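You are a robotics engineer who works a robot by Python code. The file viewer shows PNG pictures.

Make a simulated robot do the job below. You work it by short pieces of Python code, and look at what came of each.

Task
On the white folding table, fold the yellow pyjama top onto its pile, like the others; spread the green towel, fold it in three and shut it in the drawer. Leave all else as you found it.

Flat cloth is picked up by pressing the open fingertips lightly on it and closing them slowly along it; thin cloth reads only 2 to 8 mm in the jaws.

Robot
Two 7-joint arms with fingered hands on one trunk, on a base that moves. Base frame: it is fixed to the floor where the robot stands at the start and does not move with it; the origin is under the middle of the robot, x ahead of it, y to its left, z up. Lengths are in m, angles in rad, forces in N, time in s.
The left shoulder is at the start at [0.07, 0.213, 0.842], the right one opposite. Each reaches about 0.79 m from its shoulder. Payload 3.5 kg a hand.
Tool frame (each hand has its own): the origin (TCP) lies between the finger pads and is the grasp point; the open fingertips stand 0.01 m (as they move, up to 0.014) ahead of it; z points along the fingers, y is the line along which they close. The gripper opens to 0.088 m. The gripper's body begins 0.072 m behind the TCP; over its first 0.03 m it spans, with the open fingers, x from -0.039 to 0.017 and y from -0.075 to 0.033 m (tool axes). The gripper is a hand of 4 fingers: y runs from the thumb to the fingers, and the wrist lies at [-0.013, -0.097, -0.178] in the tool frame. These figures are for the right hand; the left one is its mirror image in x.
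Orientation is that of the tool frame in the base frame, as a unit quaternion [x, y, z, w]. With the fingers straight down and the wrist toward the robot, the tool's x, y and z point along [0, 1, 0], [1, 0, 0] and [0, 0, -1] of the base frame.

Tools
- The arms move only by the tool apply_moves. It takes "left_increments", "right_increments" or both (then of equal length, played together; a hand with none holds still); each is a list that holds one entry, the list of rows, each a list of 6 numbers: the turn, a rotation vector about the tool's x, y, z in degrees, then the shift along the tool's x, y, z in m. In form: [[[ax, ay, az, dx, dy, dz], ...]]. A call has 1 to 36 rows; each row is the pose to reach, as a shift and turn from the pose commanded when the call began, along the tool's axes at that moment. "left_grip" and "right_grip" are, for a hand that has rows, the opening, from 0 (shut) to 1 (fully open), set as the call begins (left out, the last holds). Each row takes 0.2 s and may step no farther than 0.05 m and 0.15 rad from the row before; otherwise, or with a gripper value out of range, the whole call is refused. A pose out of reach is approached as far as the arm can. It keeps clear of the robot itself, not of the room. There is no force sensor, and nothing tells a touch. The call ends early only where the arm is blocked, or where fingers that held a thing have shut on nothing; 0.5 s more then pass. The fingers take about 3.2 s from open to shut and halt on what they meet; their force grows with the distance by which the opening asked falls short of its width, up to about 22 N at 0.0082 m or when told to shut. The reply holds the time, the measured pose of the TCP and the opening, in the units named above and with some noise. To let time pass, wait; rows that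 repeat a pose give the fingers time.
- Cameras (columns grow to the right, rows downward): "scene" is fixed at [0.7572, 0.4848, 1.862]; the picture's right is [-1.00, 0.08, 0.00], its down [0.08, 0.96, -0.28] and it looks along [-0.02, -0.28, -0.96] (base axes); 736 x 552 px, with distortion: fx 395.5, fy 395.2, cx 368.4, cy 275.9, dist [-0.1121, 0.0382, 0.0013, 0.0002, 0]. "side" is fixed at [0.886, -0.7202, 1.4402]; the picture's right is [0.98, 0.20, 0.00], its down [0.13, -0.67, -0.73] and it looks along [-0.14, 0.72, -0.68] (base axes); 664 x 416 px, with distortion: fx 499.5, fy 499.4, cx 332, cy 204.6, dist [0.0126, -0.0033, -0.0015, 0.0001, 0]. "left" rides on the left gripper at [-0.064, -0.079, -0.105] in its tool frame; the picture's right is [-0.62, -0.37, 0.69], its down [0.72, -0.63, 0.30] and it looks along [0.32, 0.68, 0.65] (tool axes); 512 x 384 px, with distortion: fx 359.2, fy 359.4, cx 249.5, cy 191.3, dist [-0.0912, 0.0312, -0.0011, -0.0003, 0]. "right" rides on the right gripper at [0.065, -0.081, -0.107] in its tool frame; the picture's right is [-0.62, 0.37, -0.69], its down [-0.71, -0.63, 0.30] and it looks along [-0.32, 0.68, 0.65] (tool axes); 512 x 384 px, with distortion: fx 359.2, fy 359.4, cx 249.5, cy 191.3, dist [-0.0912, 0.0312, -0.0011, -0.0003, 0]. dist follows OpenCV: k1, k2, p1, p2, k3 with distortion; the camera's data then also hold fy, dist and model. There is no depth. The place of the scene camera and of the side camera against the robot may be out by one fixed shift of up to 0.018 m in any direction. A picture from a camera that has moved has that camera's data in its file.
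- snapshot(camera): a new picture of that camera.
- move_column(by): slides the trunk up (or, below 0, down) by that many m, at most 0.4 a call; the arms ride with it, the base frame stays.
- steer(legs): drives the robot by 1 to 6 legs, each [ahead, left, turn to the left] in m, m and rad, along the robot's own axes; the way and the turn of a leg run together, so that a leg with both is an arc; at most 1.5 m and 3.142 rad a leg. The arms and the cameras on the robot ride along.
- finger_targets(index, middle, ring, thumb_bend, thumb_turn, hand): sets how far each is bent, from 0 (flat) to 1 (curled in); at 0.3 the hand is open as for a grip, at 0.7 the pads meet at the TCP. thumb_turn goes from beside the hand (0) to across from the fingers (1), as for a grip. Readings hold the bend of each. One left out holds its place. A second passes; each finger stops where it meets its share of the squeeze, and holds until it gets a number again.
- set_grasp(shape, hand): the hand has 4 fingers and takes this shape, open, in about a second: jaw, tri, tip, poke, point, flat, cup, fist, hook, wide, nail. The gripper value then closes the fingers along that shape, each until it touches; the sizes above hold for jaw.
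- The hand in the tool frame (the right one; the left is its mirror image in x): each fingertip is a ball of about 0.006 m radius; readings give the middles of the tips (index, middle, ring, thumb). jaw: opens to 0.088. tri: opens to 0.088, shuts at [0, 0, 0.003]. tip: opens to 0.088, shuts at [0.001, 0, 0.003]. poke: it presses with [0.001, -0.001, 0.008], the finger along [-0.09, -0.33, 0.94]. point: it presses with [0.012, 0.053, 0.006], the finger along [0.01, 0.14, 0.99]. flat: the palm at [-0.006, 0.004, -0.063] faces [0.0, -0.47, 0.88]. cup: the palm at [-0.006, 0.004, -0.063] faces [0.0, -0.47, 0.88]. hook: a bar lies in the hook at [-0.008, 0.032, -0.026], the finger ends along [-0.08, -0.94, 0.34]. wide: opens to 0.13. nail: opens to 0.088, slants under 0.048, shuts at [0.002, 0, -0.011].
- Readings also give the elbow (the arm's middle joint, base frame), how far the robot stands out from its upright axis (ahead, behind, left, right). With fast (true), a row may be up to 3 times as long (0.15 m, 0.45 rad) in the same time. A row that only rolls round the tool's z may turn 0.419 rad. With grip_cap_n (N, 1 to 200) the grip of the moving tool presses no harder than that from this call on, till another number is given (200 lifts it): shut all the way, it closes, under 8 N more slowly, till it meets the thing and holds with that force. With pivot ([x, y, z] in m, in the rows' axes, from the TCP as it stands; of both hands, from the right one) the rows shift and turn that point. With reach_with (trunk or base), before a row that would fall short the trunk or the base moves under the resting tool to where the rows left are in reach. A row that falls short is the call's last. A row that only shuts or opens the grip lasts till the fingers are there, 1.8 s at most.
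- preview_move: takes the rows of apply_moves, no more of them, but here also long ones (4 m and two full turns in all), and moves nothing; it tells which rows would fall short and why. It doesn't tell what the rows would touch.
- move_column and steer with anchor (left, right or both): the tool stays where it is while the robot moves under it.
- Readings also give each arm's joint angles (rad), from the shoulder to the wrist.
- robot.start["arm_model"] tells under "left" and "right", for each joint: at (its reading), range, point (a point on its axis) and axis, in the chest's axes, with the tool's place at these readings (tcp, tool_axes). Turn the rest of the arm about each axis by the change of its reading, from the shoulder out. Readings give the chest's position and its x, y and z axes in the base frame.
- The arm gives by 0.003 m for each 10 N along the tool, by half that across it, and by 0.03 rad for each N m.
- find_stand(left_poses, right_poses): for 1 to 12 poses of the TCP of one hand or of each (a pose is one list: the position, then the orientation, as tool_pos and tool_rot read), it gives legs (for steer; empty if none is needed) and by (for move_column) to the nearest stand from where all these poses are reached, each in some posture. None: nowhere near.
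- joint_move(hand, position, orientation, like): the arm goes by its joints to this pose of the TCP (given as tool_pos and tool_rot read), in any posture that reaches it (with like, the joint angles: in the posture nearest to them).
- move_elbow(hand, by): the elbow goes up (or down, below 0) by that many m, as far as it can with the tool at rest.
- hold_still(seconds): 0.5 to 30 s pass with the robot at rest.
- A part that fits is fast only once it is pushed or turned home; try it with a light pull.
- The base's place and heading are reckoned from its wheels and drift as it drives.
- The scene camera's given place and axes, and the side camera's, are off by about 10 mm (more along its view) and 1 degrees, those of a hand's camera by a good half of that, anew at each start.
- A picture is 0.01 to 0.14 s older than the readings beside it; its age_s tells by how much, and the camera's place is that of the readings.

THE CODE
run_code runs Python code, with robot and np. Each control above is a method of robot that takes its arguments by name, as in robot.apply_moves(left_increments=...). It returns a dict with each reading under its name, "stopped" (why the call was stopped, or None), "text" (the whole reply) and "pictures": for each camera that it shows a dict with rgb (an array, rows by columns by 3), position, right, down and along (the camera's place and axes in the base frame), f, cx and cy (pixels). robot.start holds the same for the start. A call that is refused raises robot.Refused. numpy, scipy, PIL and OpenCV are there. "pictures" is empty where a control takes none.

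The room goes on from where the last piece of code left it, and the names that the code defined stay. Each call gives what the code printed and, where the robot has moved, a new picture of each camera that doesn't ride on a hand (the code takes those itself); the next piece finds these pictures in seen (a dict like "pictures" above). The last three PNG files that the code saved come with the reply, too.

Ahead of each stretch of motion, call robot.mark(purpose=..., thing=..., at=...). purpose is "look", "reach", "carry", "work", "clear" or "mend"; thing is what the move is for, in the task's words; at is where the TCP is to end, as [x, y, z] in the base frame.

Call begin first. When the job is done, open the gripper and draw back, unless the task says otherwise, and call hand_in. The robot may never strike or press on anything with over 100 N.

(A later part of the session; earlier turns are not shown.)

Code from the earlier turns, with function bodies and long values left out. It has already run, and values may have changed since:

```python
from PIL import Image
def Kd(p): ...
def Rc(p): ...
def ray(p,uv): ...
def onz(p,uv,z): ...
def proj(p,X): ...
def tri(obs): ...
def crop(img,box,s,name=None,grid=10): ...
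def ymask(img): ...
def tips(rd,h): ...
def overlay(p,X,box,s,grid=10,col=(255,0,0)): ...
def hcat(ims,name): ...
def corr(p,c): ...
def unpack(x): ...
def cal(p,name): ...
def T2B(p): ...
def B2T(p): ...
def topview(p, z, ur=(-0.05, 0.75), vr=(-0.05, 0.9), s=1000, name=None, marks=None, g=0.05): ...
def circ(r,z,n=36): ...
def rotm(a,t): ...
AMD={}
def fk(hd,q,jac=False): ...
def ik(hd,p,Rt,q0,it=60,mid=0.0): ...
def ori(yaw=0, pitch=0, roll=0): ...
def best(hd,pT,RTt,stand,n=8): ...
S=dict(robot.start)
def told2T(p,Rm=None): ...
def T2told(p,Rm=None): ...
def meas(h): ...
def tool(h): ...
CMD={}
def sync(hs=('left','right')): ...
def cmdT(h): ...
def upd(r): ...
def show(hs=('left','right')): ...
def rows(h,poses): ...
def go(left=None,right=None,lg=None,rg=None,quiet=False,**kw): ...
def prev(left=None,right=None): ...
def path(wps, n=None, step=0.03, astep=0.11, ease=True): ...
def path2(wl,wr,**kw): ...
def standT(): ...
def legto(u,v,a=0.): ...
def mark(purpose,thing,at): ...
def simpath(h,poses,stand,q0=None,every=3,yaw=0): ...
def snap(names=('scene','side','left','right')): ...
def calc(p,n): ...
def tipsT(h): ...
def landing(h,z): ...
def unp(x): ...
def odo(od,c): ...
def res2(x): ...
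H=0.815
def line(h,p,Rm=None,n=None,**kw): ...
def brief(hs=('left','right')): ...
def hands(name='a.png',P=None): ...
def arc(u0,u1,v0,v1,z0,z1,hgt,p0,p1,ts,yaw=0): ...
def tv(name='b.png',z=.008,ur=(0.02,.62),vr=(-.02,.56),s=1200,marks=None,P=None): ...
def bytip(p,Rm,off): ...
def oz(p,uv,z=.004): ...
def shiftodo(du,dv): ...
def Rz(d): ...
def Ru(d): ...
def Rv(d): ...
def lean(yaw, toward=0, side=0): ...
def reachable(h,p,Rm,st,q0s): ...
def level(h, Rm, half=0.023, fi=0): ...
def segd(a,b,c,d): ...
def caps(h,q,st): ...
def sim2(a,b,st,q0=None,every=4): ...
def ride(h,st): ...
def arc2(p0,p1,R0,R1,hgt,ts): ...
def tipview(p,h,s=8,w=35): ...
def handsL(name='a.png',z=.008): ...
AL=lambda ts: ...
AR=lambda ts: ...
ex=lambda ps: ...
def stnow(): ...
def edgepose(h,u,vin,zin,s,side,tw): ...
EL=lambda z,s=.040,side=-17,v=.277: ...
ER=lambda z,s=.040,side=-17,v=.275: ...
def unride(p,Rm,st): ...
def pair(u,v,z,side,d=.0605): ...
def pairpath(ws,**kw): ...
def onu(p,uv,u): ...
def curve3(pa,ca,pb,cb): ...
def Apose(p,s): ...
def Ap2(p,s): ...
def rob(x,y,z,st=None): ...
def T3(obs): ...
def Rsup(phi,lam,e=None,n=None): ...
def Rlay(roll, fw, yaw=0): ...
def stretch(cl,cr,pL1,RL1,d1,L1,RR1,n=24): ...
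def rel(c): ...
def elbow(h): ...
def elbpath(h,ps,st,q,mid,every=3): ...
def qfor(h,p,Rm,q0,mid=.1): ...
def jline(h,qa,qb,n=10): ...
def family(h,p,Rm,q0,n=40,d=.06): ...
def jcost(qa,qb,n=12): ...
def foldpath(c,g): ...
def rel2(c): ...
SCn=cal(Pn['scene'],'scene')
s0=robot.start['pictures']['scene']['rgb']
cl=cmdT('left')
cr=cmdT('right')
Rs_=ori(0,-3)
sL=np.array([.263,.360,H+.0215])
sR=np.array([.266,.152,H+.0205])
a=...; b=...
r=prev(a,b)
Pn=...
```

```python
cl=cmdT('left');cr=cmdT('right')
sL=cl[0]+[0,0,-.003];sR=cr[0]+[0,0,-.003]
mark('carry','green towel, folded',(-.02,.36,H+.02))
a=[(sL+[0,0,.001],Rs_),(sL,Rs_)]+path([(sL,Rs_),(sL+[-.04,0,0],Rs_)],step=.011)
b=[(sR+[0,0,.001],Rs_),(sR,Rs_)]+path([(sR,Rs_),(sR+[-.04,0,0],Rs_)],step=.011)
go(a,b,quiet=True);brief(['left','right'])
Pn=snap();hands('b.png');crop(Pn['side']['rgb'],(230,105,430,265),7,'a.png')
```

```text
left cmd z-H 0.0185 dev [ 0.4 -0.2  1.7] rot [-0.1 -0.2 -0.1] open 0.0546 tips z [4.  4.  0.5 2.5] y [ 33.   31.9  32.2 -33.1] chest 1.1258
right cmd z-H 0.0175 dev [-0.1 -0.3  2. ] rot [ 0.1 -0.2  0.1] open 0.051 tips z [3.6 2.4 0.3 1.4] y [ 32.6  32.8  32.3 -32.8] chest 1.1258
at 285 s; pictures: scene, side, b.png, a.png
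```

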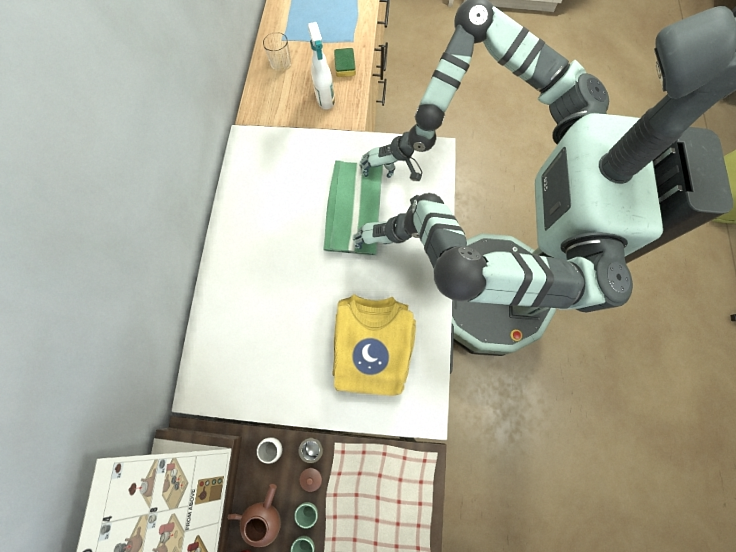

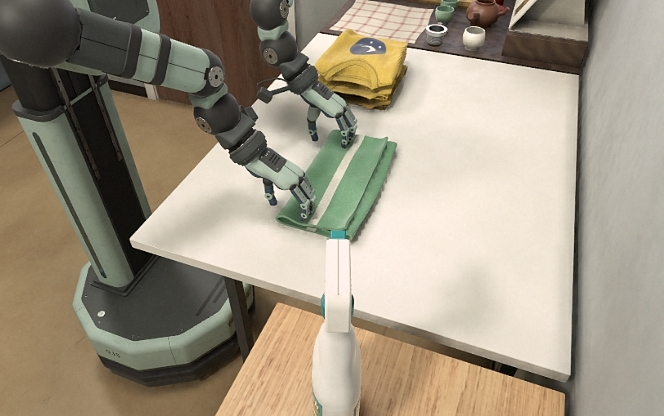

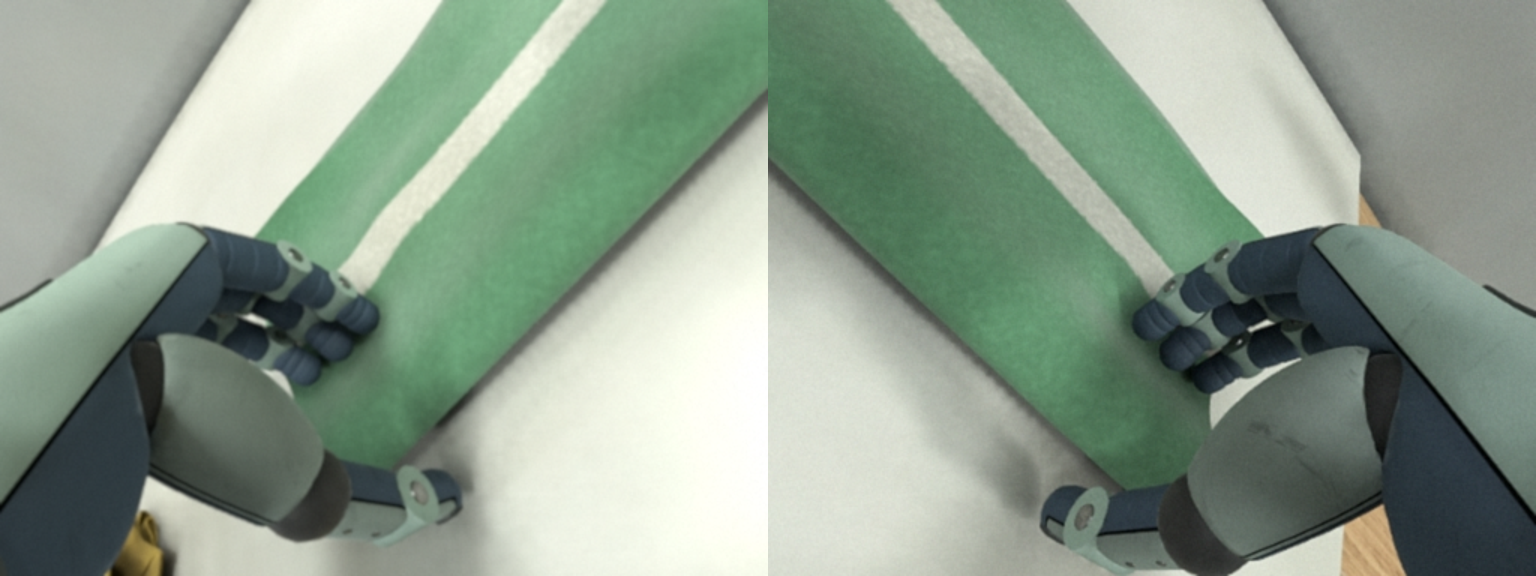

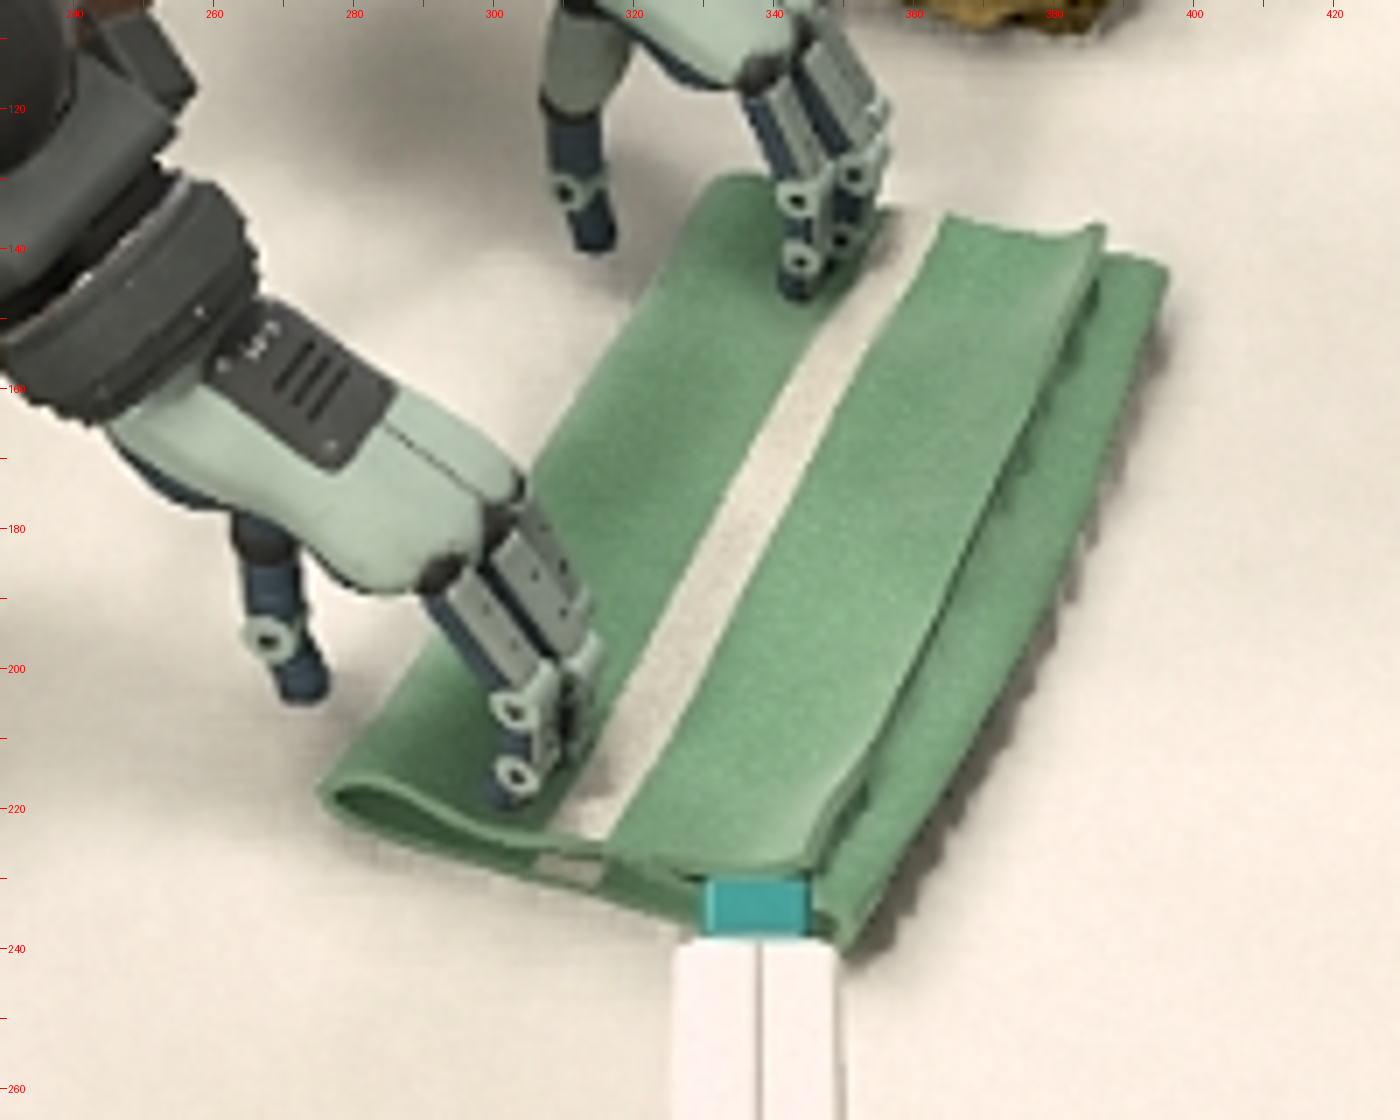

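```python
zc={h:cmdT(h)[0][2] for h in('left','right')}
u0,v0,h0=standT()
r=upd(robot.steer(legs=[legto(u0-.232,v0,h0)]));sync();print(r['stopped'],standT())
for h in('left','right'):
    p,Rm=cmdT(h);print(h,p-[0,0,H],'was commanded',zc[h]-H,S['chest position'][2])
Pn=snap();hands('b.png');tv('c.png',.012,(-.1,.3),(0.05,.8),1000)
SDn=cal(Pn['side'],'side');SCn=cal(Pn['scene'],'scene')
hcat([tipview(SDn,'left',8,45),tipview(SDn,'right',8,45)],'a.png')
```

```text
None (np.float64(-0.524143720510128), np.float64(0.30672870738455427), np.float64(-0.006039664355215053))
left [-0.0076  0.3582  0.0199] was commanded 0.01849999999999996 1.1259
right [-0.0066  0.1503  0.0192] was commanded 0.01749999999999996 1.1259
at 287 s; pictures: scene, side, b.png, c.png, a.png
```

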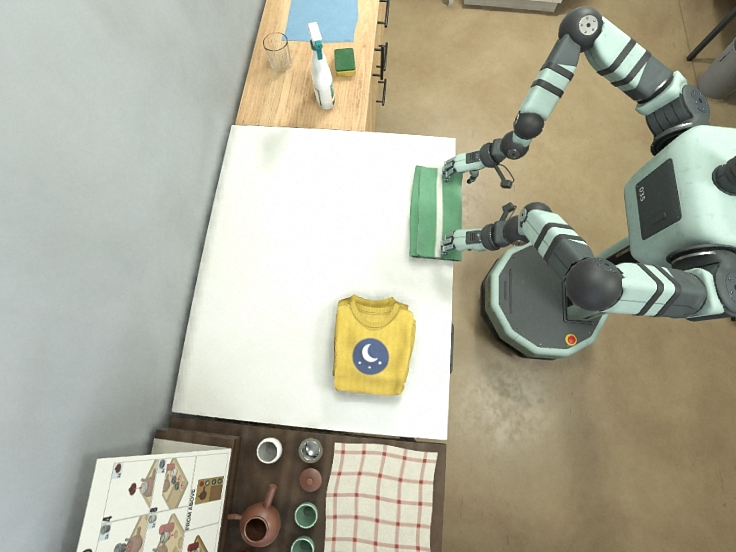

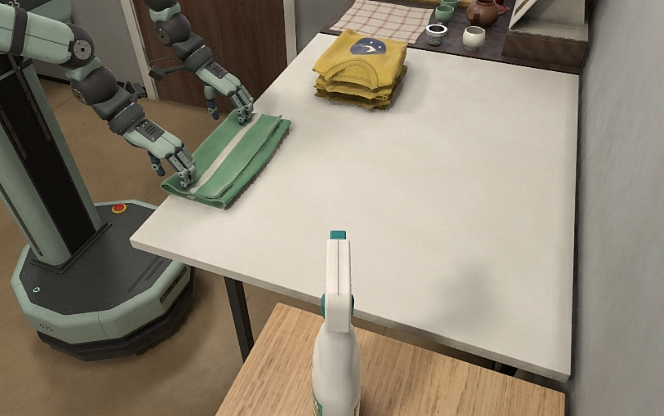

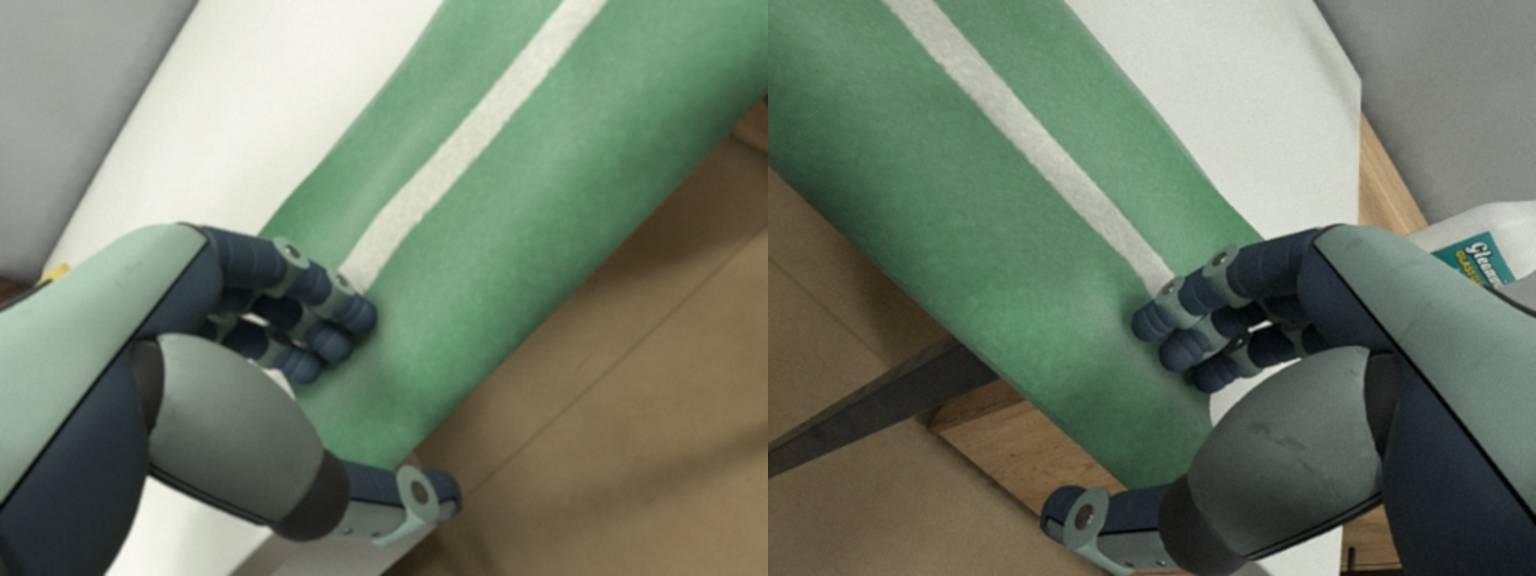

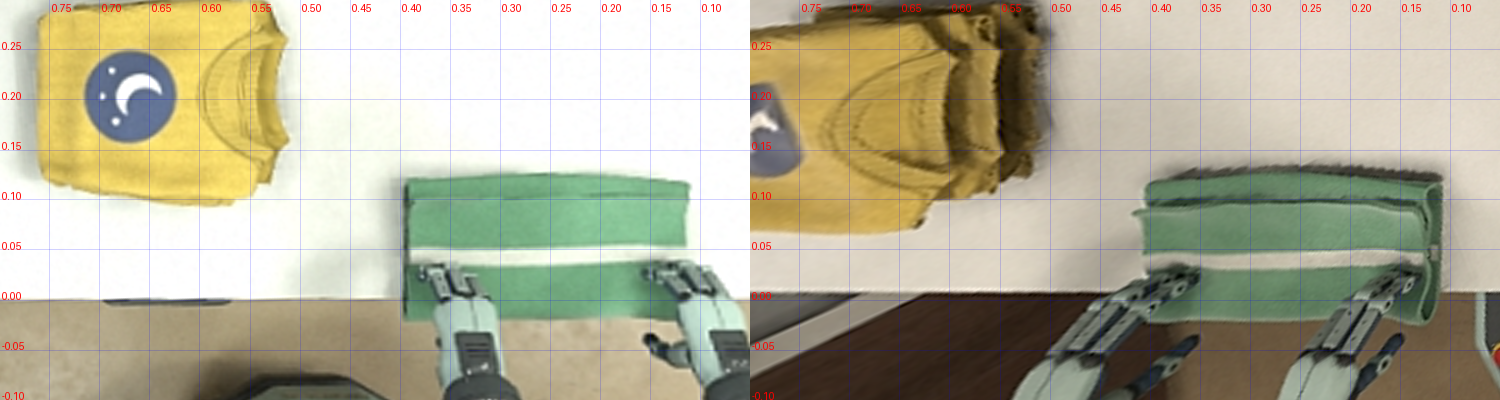

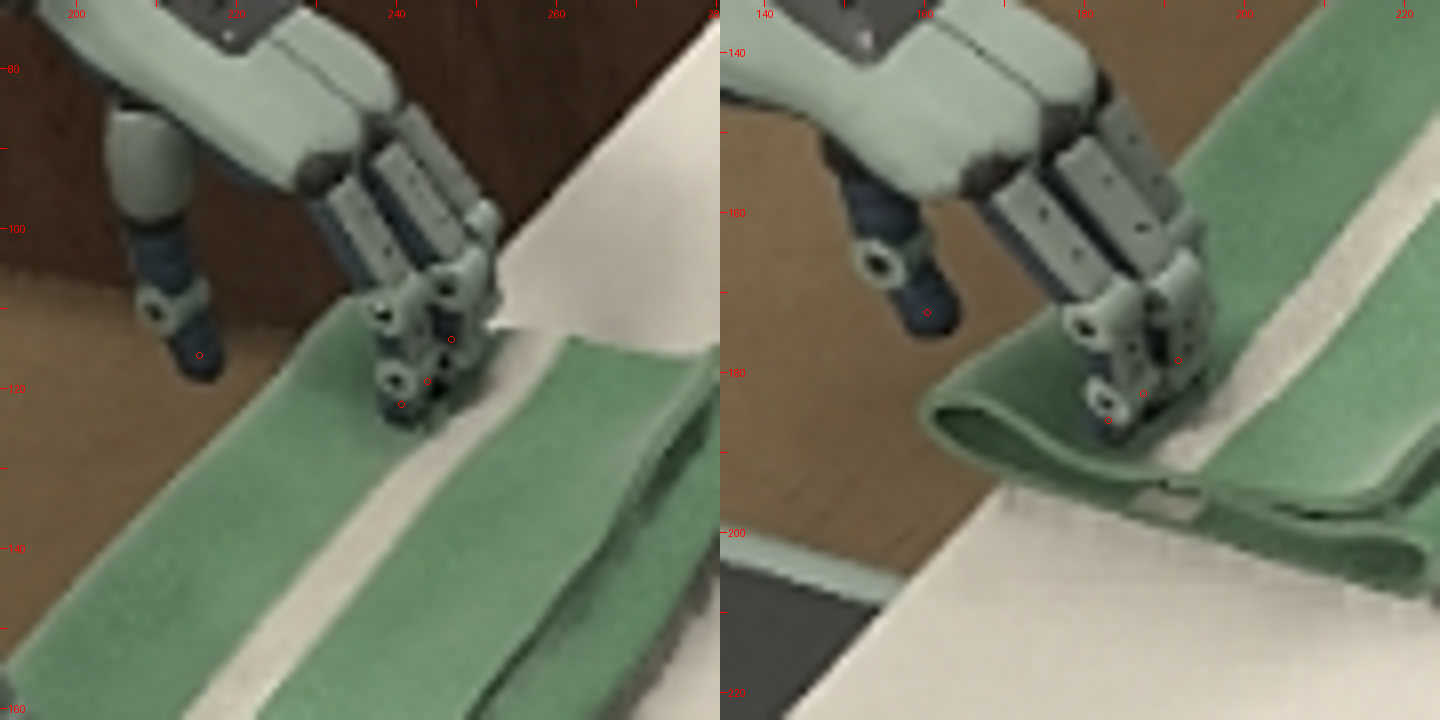

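```python
for h in('left','right'):
    p,Rm=cmdT(h);p=p.copy();p[2]=zc[h];CMD[h]=T2told(p,Rm)
st=stnow();cl=cmdT('left');cr=cmdT('right');print(st)
for pt in(-60,-72):
    Rh=ori(0,pt)
    wl=[cl,(cl[0]+[-.003,0,.03],cl[1]),(np.array([-.06,.41,H+.06]),ori(0,-20)),(np.array([-.11,.54,H+.02]),ori(0,pt+12)),(np.array([-.09,.62,.78]),Rh),(np.array([-.015,.625,.77]),Rh),(np.array([-.27,.625,.77]),Rh)]
    a=path(wl,step=.03);print(pt,len(a))
    elbpath('left',a,st,np.array(S['left_joint angles']),.03,every=4)
    r=prev(a)
```

```text
(np.float64(-0.524143720510128), np.float64(0.30672870738455427), 1.1259, np.float64(-0.3460472772294242))
-60 29
0 [-0.008  0.358  0.028] elbow [-0.173  0.548  0.4  ] [1.93 0.18 0.9  1.85 0.94 0.51 0.05] 0.0
4 [-0.041  0.386  0.058] elbow [-0.184  0.542  0.43 ] [2.05 0.16 0.84 2.16 1.09 0.76 0.4 ] 0.0
8 [-0.096  0.481  0.044] elbow [-0.193  0.406  0.392] [ 1.97 -0.37  0.19  2.36  1.44  1.18  1.58] 0.0655
12 [-0.105  0.585 -0.007] elbow [-0.159  0.504  0.303] [ 1.63 -0.08 -0.33  2.14 -0.13  1.98  0.23] 0.0516
16 [-0.026  0.625 -0.044] elbow [-0.169  0.553  0.238] [ 1.41  0.09 -0.29  1.69  0.    1.98  0.31] 0.0023
20 [-0.036  0.625 -0.045] elbow [-0.169  0.553  0.238] [ 1.41  0.09 -0.29  1.71  0.    1.98  0.31] 0.0116
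24 [-0.151  0.625 -0.045] elbow [-0.165  0.562  0.264] [ 1.5   0.13 -0.23  1.96  0.18  1.98  0.41] 0.1137
28 [-0.27   0.625 -0.045] elbow [-0.163  0.559  0.279] [ 1.56  0.12 -0.23  2.18  0.18  1.98  0.4 ] 0.2146
left hand would fall short: row 8, 9, 10, 11, 12, 13, 14, 15, 16, 17, 18, 19, 20, 21, 22, 23, 24, 25, 26, 27, 28, 29 (row 8: joint 5 at its end (1 is at the shoulder); short by 0.025 m and 0.087 rad; another posture of the arm reaches the last pose; with reach_with the robot looks for a place from which the rows are in reach)
left fingertips at the last pose, as now bent (base frame): [[0.294, 0.44, 0.798], [0.297, 0.454, 0.798], [0.297, 0.468, 0.8], [0.263, 0.45, 0.741]]
-72 31
0 [-0.008  0.358  0.028] elbow [-0.173  0.548  0.4  ] [1.93 0.18 0.9  1.85 0.94 0.51 0.05] 0.0
4 [-0.039  0.383  0.058] elbow [-0.184  0.544  0.43 ] [2.05 0.16 0.84 2.14 1.08 0.74 0.36] 0.0
8 [-0.088  0.46   0.052] elbow [-0.198  0.403  0.403] [ 2.01 -0.37  0.27  2.35  1.44  1.12  1.53] 0.0599
12 [-0.11   0.537  0.021] elbow [-0.178  0.414  0.331] [ 1.74 -0.37 -0.13  2.07  1.44  1.25  1.73] 0.1892
16 [-0.087  0.621 -0.036] elbow [-0.469  0.469  0.019] [-0.1  -0.25 -2.13  1.57  1.12 -0.42  2.86] 0.0
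20 [-0.019  0.625 -0.045] elbow [-0.397  0.485  0.022] [ 0.15 -0.2  -2.02  1.28  1.21 -0.28  2.66] 0.0
24 [-0.084  0.625 -0.045] elbow [-0.431  0.465  0.021] [ 0.05 -0.27 -1.9   1.44  1.35 -0.3   2.73] 0.0
28 [-0.225  0.625 -0.045] elbow [-0.539  0.455  0.034] [-0.33 -0.31 -1.91  1.64  1.41 -0.62  2.84] 0.0
30 [-0.27   0.625 -0.045] elbow [-0.576  0.459  0.047] [-0.47 -0.3  -1.95  1.64  1.41 -0.75  2.82] 0.0
left hand would fall short: row 8, 9, 10, 11, 12, 13, 14, 15, 16, 17, 18, 19, 20, 21, 22, 23, 24, 25, 26, 27, 28, 29, 30, 31 (row 8: joint 5 at its end (1 is at the shoulder); short by 0.016 m and 0.07 rad; another posture of the arm reaches the last pose; with reach_with the robot looks for a place from which the rows are in reach)
left fingertips at the last pose, as now bent (base frame): [[0.288, 0.441, 0.801], [0.291, 0.455, 0.801], [0.291, 0.469, 0.803], [0.27, 0.449, 0.739]]
at 287 s; pictures: scene, side
```

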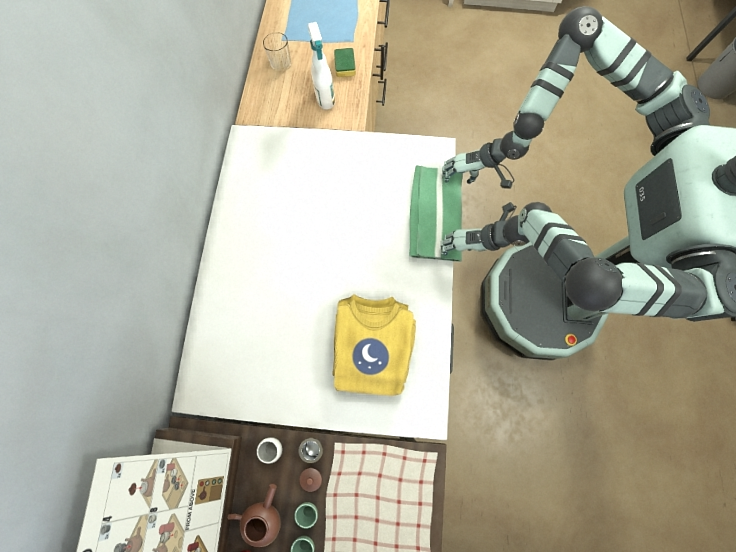

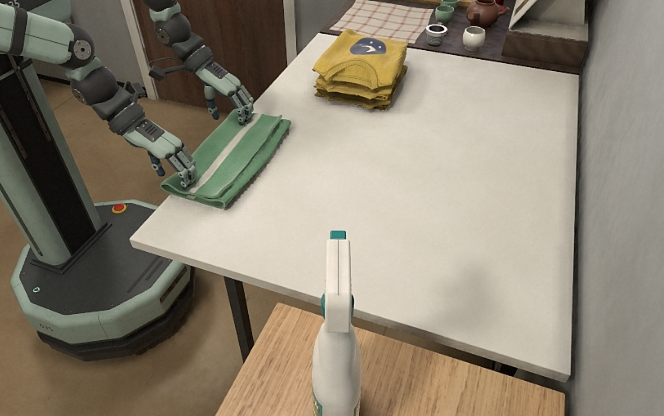

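```python
Rr=Rz(st[3]);o=np.array(st[:3])
def best(h,p,Rm,n=14,seed=0):
    rng=np.random.default_rng(seed);m=AMD[h];out=[]
    for k in range(n):
        q0=rng.uniform(m['rng'][:,0]*.6+m['rng'][:,1]*.0,m['rng'][:,1]*.7)
        q,e,er,P=ik(h,Rr.T@(np.array(p)-o),Rr.T@Rm,q0,it=80,mid=.15)
        if e+.2*er<.001:
            mg=np.min(np.minimum(q-m['rng'][:,0],m['rng'][:,1]-q))
            if all(np.abs(q-x[1]).max()>.6 for x in out):out.append((mg,q,Rr@P[3]+o))
    return sorted(out,key=lambda x:-x[0])
for pt in(-40,-60,-78):
    for u in(-.015,-.14,-.26):
        for mg,q,el in best('left',(u,.625,.77),ori(0,pt))[:2]:print(pt,u,round(mg,2),q.round(2),'elbow',el.round(2))
```

```text
-40 -0.015 0.43 [ 0.96  1.13  1.05  1.8  -1.04  0.54 -1.96] elbow [-0.34  0.77  1.03]
-40 -0.015 0.35 [ 1.53  0.05 -0.16  1.8   1.04  1.65  1.19] elbow [-0.16  0.54  1.09]
-40 -0.14 0.39 [ 2.47  2.11 -0.4   2.13 -0.79  0.18 -2.46] elbow [-0.53  0.77  0.98]
-40 -0.14 0.14 [ 0.34  1.28  1.39  2.08 -1.32  0.32 -2.32] elbow [-0.42  0.79  1.02]
-40 -0.26 0.29 [ 1.99  2.15 -0.34  2.22 -1.   -0.13 -2.55] elbow [-0.6   0.76  1.03]
-40 -0.26 0.03 [-0.61  1.25  2.02  2.19 -1.44 -0.04 -2.49] elbow [-0.51  0.79  1.02]
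-60 -0.015 0.11 [ 0.49  0.94  1.46  1.47 -1.36  0.2  -2.08] elbow [-0.36  0.74  0.95]
-60 -0.015 0.06 [ 1.42  0.11 -0.26  1.66  0.06  1.95  0.34] elbow [-0.17  0.56  1.05]
-60 -0.14 0.24 [ 2.58  2.32 -0.53  1.85 -0.97 -0.29 -2.45] elbow [-0.54  0.73  0.93]
-60 -0.14 0.03 [-0.11  1.02  1.89  1.77 -1.44 -0.09 -2.31] elbow [-0.46  0.76  0.95]
-60 -0.26 0.22 [ 2.23  2.34 -0.52  1.91 -1.18 -0.54 -2.42] elbow [-0.61  0.72  0.97]
-60 -0.26 0.03 [-0.72  0.93  2.3   1.86 -1.44 -0.44 -2.36] elbow [-0.57  0.74  0.97]
-78 -0.015 0.03 [ 0.26 -0.13 -1.86  1.    1.44 -0.29  2.43] elbow [-0.37  0.51  0.84]
-78 -0.015 0.03 [ 0.22  0.61  1.96  1.   -1.44 -0.29 -1.95] elbow [-0.39  0.67  0.88]
-78 -0.14 0.05 [-0.11 -0.23 -1.96  1.41  1.41 -0.56  2.69] elbow [-0.47  0.48  0.83]
-78 -0.14 0.03 [-0.25  0.69  2.29  1.4  -1.44 -0.54 -2.14] elbow [-0.5   0.69  0.89]
-78 -0.26 0.04 [-0.45 -0.23 -2.04  1.52  1.43 -0.87  2.71] elbow [-0.57  0.48  0.86]
at 287 s; pictures: none, as the robot has not moved
```

```python
Q0=[np.array(x) for x in([2.,.6,.6,2.,.7,.5,-.3],[1.,1.1,1.,1.8,-.8,.5,-1.8],[.6,.5,1.2,1.8,-.8,.6,-1.6],[1.4,.2,.2,1.7,.6,1.4,.6])]
Q0r=[q*np.array([1,1,1,1,1,1,1]) for q in Q0]
def mgn(h,p,Rm,s):
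    return round(float(reachable(h,p,Rm,s,Q0)[0]),2)
for su,sv in[(-.524,.307),(-.68,.307),(-.68,.42),(-.75,.42)]:
    for cz in(1.125,1.02,.94):
        s=(su,sv,cz,0)
        print(s,'handle-55',[mgn('left',(u,.625,.77),ori(0,-55),s) for u in(-.015,-.14,-.26)],'-72',[mgn('left',(u,.625,.77),ori(0,-72),s) for u in(-.015,-.14,-.26)],'edge',[mgn(h,(-.015,v,H),ori(0,-45),s) for h,v in(('left',.358),('right',.15))])
```

```text
(-0.524, 0.307, 1.125, 0) handle-55 [0.15, 0.03, 0.03] -72 [0.05, 0.03, 0.03] edge [0.26, 0.31]
(-0.524, 0.307, 1.02, 0) handle-55 [0.24, 0.03, -0.08] -72 [0.06, 0.03, -0.03] edge [0.28, 0.22]
(-0.524, 0.307, 0.94, 0) handle-55 [0.3, -0.24, -0.55] -72 [0.08, 0.03, -0.32] edge [0.23, 0.09]
(-0.68, 0.307, 1.125, 0) handle-55 [0.53, 0.22, 0.05] -72 [0.51, 0.05, 0.03] edge [0.7, 0.75]
(-0.68, 0.307, 1.02, 0) handle-55 [0.64, 0.33, 0.05] -72 [0.39, 0.08, 0.03] edge [0.83, 0.83]
(-0.68, 0.307, 0.94, 0) handle-55 [0.83, 0.4, -0.02] -72 [0.4, 0.12, 0.03] edge [0.82, 0.71]
(-0.68, 0.42, 1.125, 0) handle-55 [0.56, 0.22, 0.08] -72 [0.47, 0.06, 0.06] edge [0.35, 0.8]
(-0.68, 0.42, 1.02, 0) handle-55 [0.58, 0.24, 0.03] -72 [0.36, 0.1, 0.08] edge [0.48, 0.85]
(-0.68, 0.42, 0.94, 0) handle-55 [0.69, 0.29, -0.38] -72 [0.38, 0.12, -0.11] edge [0.53, 0.73]
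(-0.75, 0.42, 1.125, 0) handle-55 [0.56, 0.44, 0.1] -72 [-0.21, 0.23, 0.06] edge [-0.06, 0.94]
(-0.75, 0.42, 1.02, 0) handle-55 [0.77, 0.41, 0.14] -72 [0.53, 0.16, 0.08] edge [0.33, 1.18]
(-0.75, 0.42, 0.94, 0) handle-55 [0.92, 0.46, 0.11] -72 [0.55, 0.2, 0.13] edge [0.4, 1.08]
at 287 s; pictures: none, as the robot has not moved
```

```python
cl=cmdT('left');cr=cmdT('right')
a,b=path2([cl,(cl[0]+[0,0,.018],cl[1]),(cl[0]+[.0,.02,.06],ori(0,-18))],[cr,(cr[0]+[0,0,.018],cr[1]),(cr[0]+[.0,0,.06],ori(0,-18))],step=.016,astep=.08)
r=prev(a,b)
if 'fall short' not in r['text']:
    mark('clear','green towel, folded',a[-1][0])
    go(a,b,quiet=True);brief(['left','right'])
    mark('reach','drawer handle',(-.1,.62,.78))
    r=upd(robot.steer(legs=[legto(-.72,.335,0.)]));sync();print(r['stopped'],standT())
    upd(robot.move_column(by=-.08));sync();brief(['left','right']);print(cmdT('left')[0],S['left_joint angles'],S['right_joint angles'])
    Pn=snap();hands('b.png')
```

```text
every row is in reach
left fingertips at the last pose, as now bent (base frame): [[0.524, 0.15, 0.902], [0.526, 0.164, 0.902], [0.528, 0.178, 0.905], [0.464, 0.166, 0.882]]
right fingertips at the last pose, as now bent (base frame): [[0.489, -0.065, 0.9], [0.486, -0.079, 0.901], [0.484, -0.092, 0.904], [0.427, -0.059, 0.882]]
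left cmd z-H 0.0785 dev [ 0.6 -0.4  1.5] rot [ 0.1  0.  -0.1] open 0.0535 tips z [ 2.7  2.8 -0.5  2.5] y [ 32.   33.9  32.4 -33.1] chest 1.1258
right cmd z-H 0.0775 dev [1.1 0.3 1.3] rot [ 0.3  0.1 -0.2] open 0.0512 tips z [3.3 3.3 0.3 1.4] y [ 31.9  31.7  32.3 -32.8] chest 1.1258
None (np.float64(-0.7257875327017991), np.float64(0.33533417897322293), np.float64(-0.006039664355215053))
left cmd z-H 0.0010 dev [0. 0. 0.] rot [0. 0. 0.] open 0.0535 tips z [ 2.7  2.8 -0.5  2.5] y [ 32.   33.9  32.4 -33.1] chest 1.0458
right cmd z-H -0.0001 dev [0. 0. 0.] rot [0. 0. 0.] open 0.0512 tips z [3.3 3.3 0.3 1.4] y [ 31.9  31.7  32.3 -32.8] chest 1.0458
[-0.2046  0.406   0.816 ] [2.053, 0.185, 0.885, 2.08, 1.098, 0.777, 0.304] [2.059, 0.552, 0.822, 2.178, 0.855, 0.871, -0.117]
at 293 s; pictures: scene, side, b.png
```

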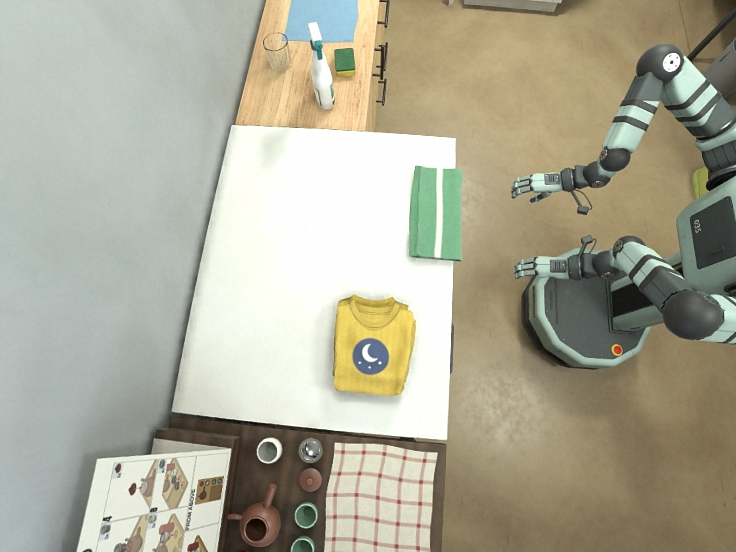

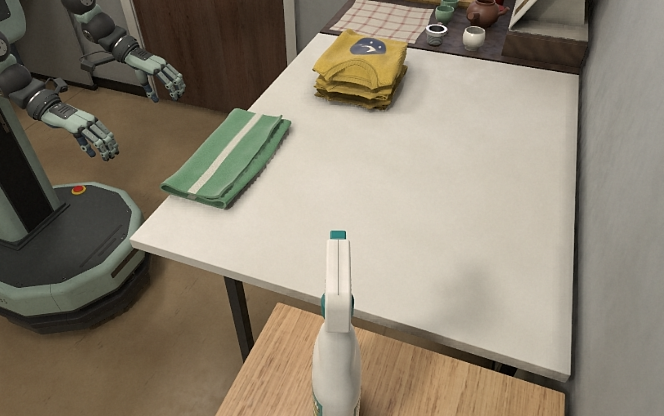

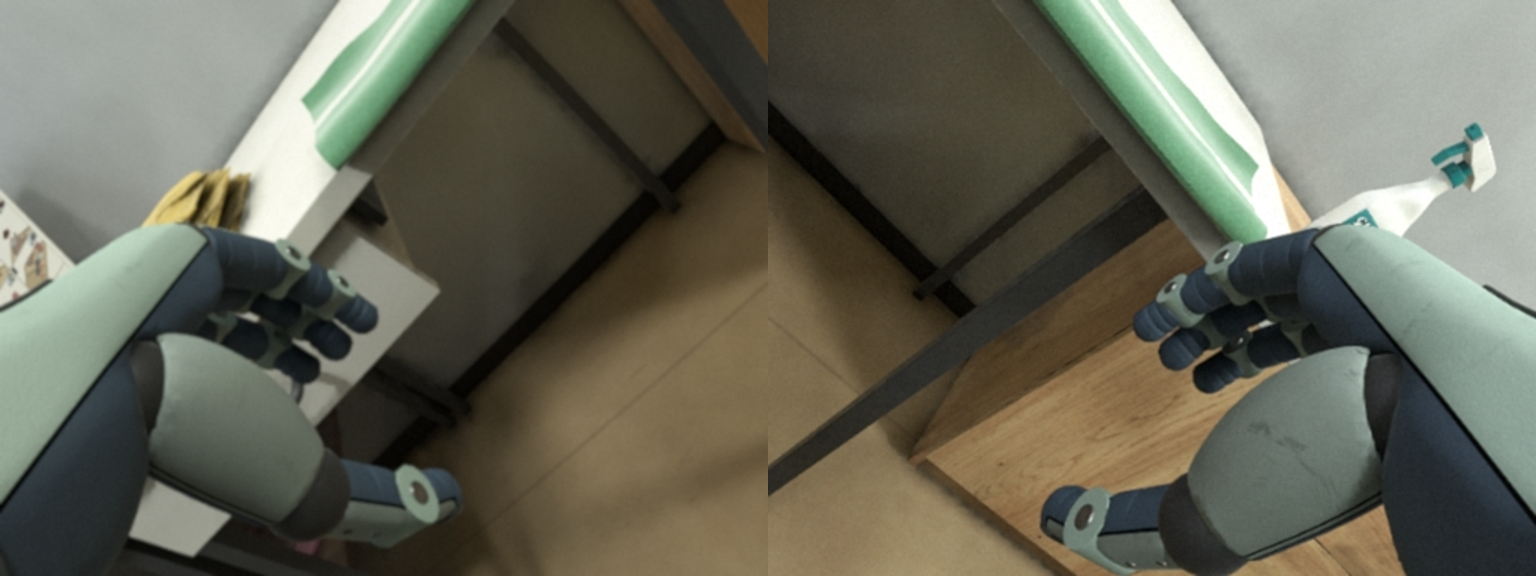

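```python
lB1=calc(Pn['left'],'left');PD1=Pn
l0=cal(robot.start['pictures']['left'],'left')
X,e=tri([(l0,(509/1.5,438/1.5)),(lB1,(439/1.5,292/1.5))]);print('lower right corner',B2T(X),e)
uf=B2T(X)[0]
for uv in[(359/1.5,236/1.5),(193/1.5,556/1.5),(297/1.5,398/1.5)]:print(uv,onu(lB1,uv,uf))
print('table edge bottom',onu(lB1,(372/1.5,175/1.5),0),'top',onu(lB1,(343/1.5,166/1.5),0))
crop(Pn['left']['rgb'],(80,90,320,384),4,'a.png')
st=stnow();Rr=Rz(st[3]);o=np.array(st[:3]);cl=cmdT('left')
for pt in(-50,-60):
    Rh=ori(0,pt)
    a=path([cl,(np.array([-.12,.61,.76]),Rh),(np.array([-.01,.625,.73]),Rh),(np.array([-.27,.625,.73]),Rh)],step=.03);print(pt,len(a))
    elbpath('left',a,st,np.array(S['left_joint angles']),.03,every=4)
    r=prev(a)
```

```text
lower right corner [0.021  0.4355 0.6862] [0.0006, 0.0006]
(239.33333333333334, 157.33333333333334) [0.021  0.4344 0.7664]
(128.66666666666666, 370.6666666666667) [0.021  0.8148 0.6873]
(198.0, 265.3333333333333) [0.021  0.5811 0.7182]
table edge bottom [0.     0.3902 0.7936] top [0.     0.3964 0.8119]
-50 26
0 [-0.204  0.417 -0.001] elbow [-0.388  0.587  0.35 ] [2.05 0.21 0.85 2.08 1.04 0.81 0.25] 0.0
4 [-0.189  0.513 -0.02 ] elbow [-0.404  0.644  0.353] [ 2.12  0.37  0.33  2.16  0.16  1.16 -0.34] 0.0
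8 [-0.139  0.598 -0.046] elbow [-0.364  0.548  0.28 ] [ 1.82 -0.03 -0.42  1.83 -0.8   1.4  -0.39] 0.0
12 [-0.037  0.623 -0.079] elbow [-0.369  0.618  0.216] [ 1.62  0.24 -0.1   1.23 -0.54  1.09 -0.41] 0.0
16 [-0.023  0.625 -0.085] elbow [-0.373  0.628  0.2  ] [ 1.56  0.28 -0.02  1.12 -0.53  1.01 -0.45] 0.0
20 [-0.113  0.625 -0.085] elbow [-0.364  0.596  0.218] [ 1.62  0.14 -0.36  1.51 -0.96  1.38 -0.61] 0.0
24 [-0.252  0.625 -0.085] elbow [-0.372  0.483  0.177] [ 1.46 -0.28 -0.7   2.02 -0.71  1.97  0.05] 0.0
25 [-0.27   0.625 -0.085] elbow [-0.36   0.547  0.217] [ 1.61 -0.03 -0.33  2.09  0.    1.98  0.33] 0.0039
every row is in reach
left fingertips at the last pose, as now bent (base frame): [[0.298, 0.439, 0.752], [0.301, 0.453, 0.753], [0.301, 0.467, 0.754], [0.258, 0.451, 0.702]]
-60 26
0 [-0.204  0.417 -0.001] elbow [-0.387  0.586  0.349] [2.05 0.21 0.85 2.08 1.04 0.82 0.26] 0.0
4 [-0.189  0.513 -0.02 ] elbow [-0.394  0.596  0.36 ] [ 2.12  0.19  0.22  2.16  0.17  1.25 -0.12] 0.0
8 [-0.139  0.598 -0.046] elbow [-0.362  0.536  0.265] [ 1.78 -0.06 -0.3   1.81 -0.2   1.6   0.11] 0.0
12 [-0.037  0.623 -0.079] elbow [-0.365  0.578  0.187] [ 1.51  0.09 -0.23  1.16 -0.17  1.35  0.07] 0.0
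16 [-0.023  0.625 -0.085] elbow [-0.369  0.588  0.172] [ 1.46  0.12 -0.2   1.03 -0.23  1.27  0.  ] 0.0
20 [-0.113  0.625 -0.085] elbow [-0.362  0.565  0.199] [ 1.55  0.03 -0.34  1.49 -0.36  1.63 -0.02] 0.0
24 [-0.252  0.625 -0.085] elbow [-0.362  0.576  0.214] [ 1.61  0.08 -0.19  1.94  0.15  1.98  0.33] 0.033
25 [-0.27   0.625 -0.085] elbow [-0.361  0.575  0.22 ] [ 1.63  0.08 -0.2   1.98  0.15  1.98  0.33] 0.0488
left hand would fall short: row 24, 25, 26 (row 24: joint 6 at its end (1 is at the shoulder); short by 0.005 m and 0.0 rad; another posture of the arm reaches the last pose; with reach_with the robot looks for a place from which the rows are in reach)
left fingertips at the last pose, as now bent (base frame): [[0.294, 0.44, 0.755], [0.297, 0.453, 0.756], [0.297, 0.467, 0.758], [0.263, 0.45, 0.699]]
at 293 s; pictures: scene, side, a.png
```

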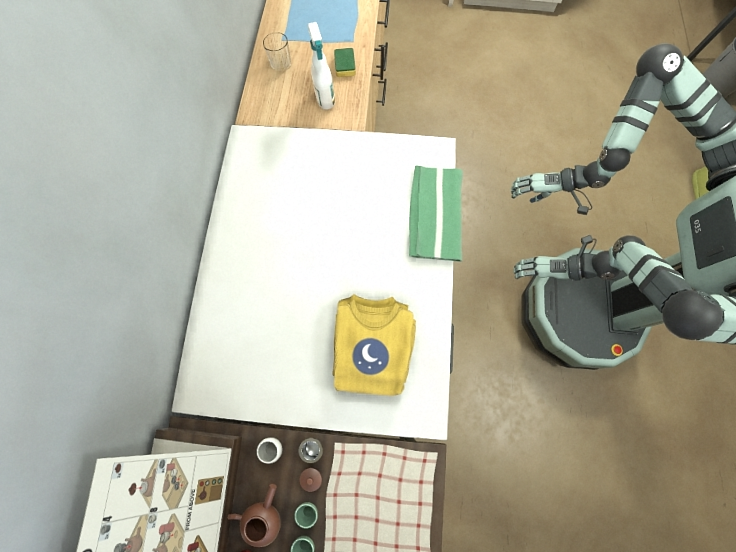

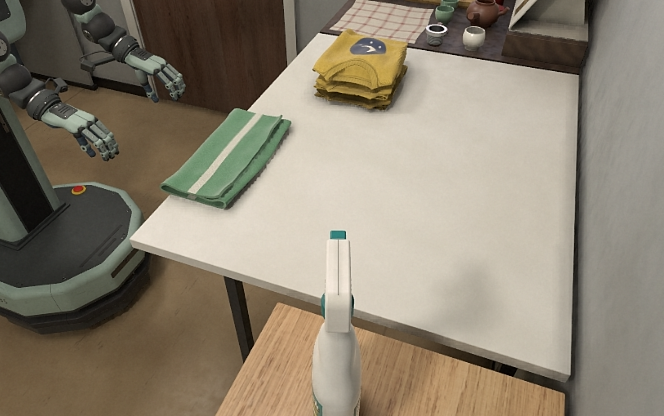

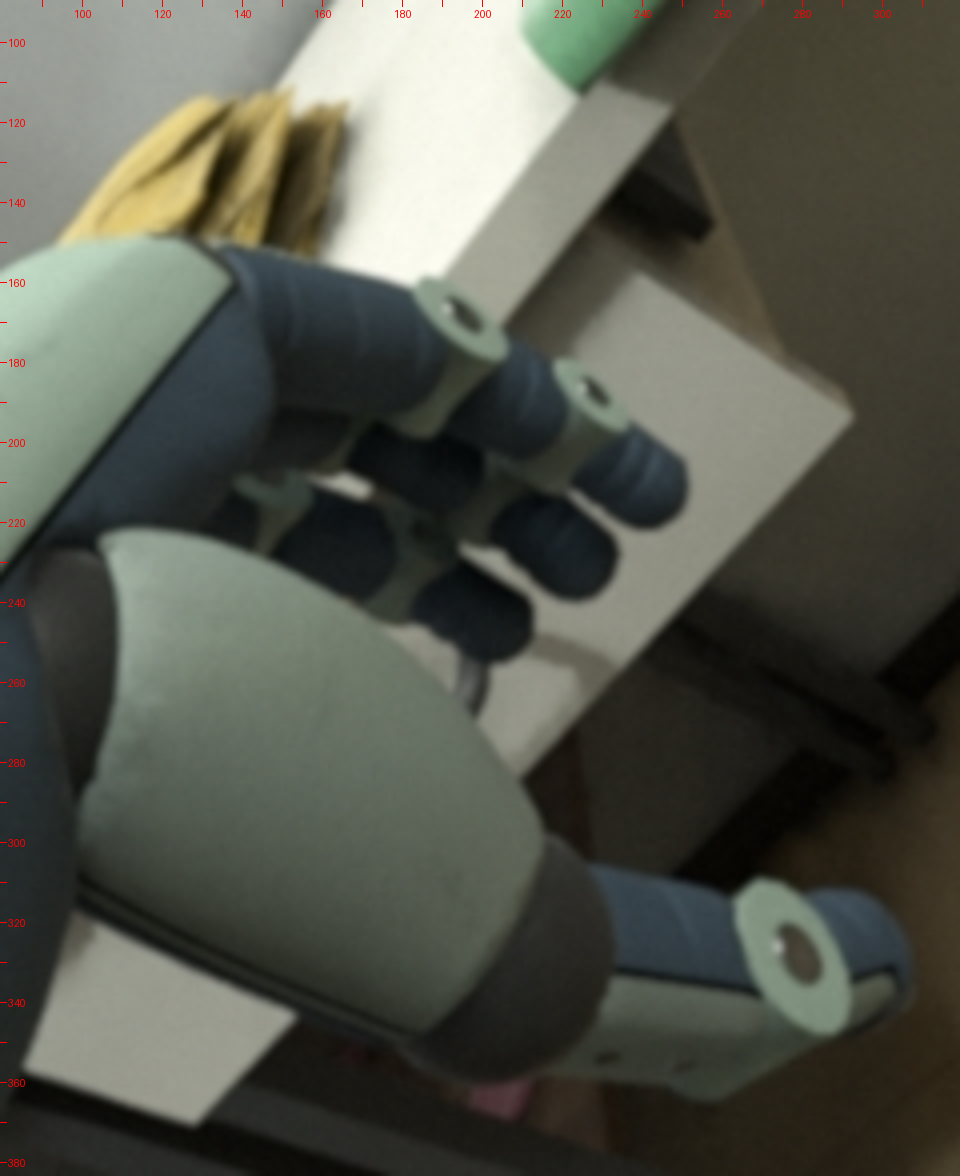

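```python
Rh=ori(0,-52)
a=path([cl,(np.array([-.165,.53,.775]),ori(0,-38)),(np.array([-.115,.615,.735]),Rh)],step=.028)
r=prev(a)
if 'fall short' not in r['text']:
    mark('reach','drawer handle',(-.02,.62,.726))
    go(a,lg=.55,quiet=True);brief(['left']);print(S['left_joint angles'],elbow('left'))
    Pn=snap();lB2=calc(Pn['left'],'left');SDn=cal(Pn['side'],'side');SCn=cal(Pn['scene'],'scene')
    crop(Pn['left']['rgb'],(0,0,512,384),3,'a.png',grid=20)
    hcat([tipview(SDn,'left',8,40),tipview(SCn,'left',8,40)],'b.png')
```

```text
every row is in reach
left fingertips at the last pose, as now bent (base frame): [[0.449, 0.403, 0.758], [0.451, 0.417, 0.758], [0.452, 0.431, 0.76], [0.41, 0.415, 0.706]]
left cmd z-H -0.0800 dev [ 0.2  0.3 -1.3] rot [-0.1 -0.1 -0.2] open 0.0491 tips z [ 2.9  2.7 -0.3  3. ] y [ 30.6  30.   30.8 -30.6] chest 1.0459
[1.674, -0.03, -0.302, 1.651, -0.054, 1.529, 0.25] [-0.355  0.545  0.234]
at 296 s; pictures: scene, side, a.png, b.png
```

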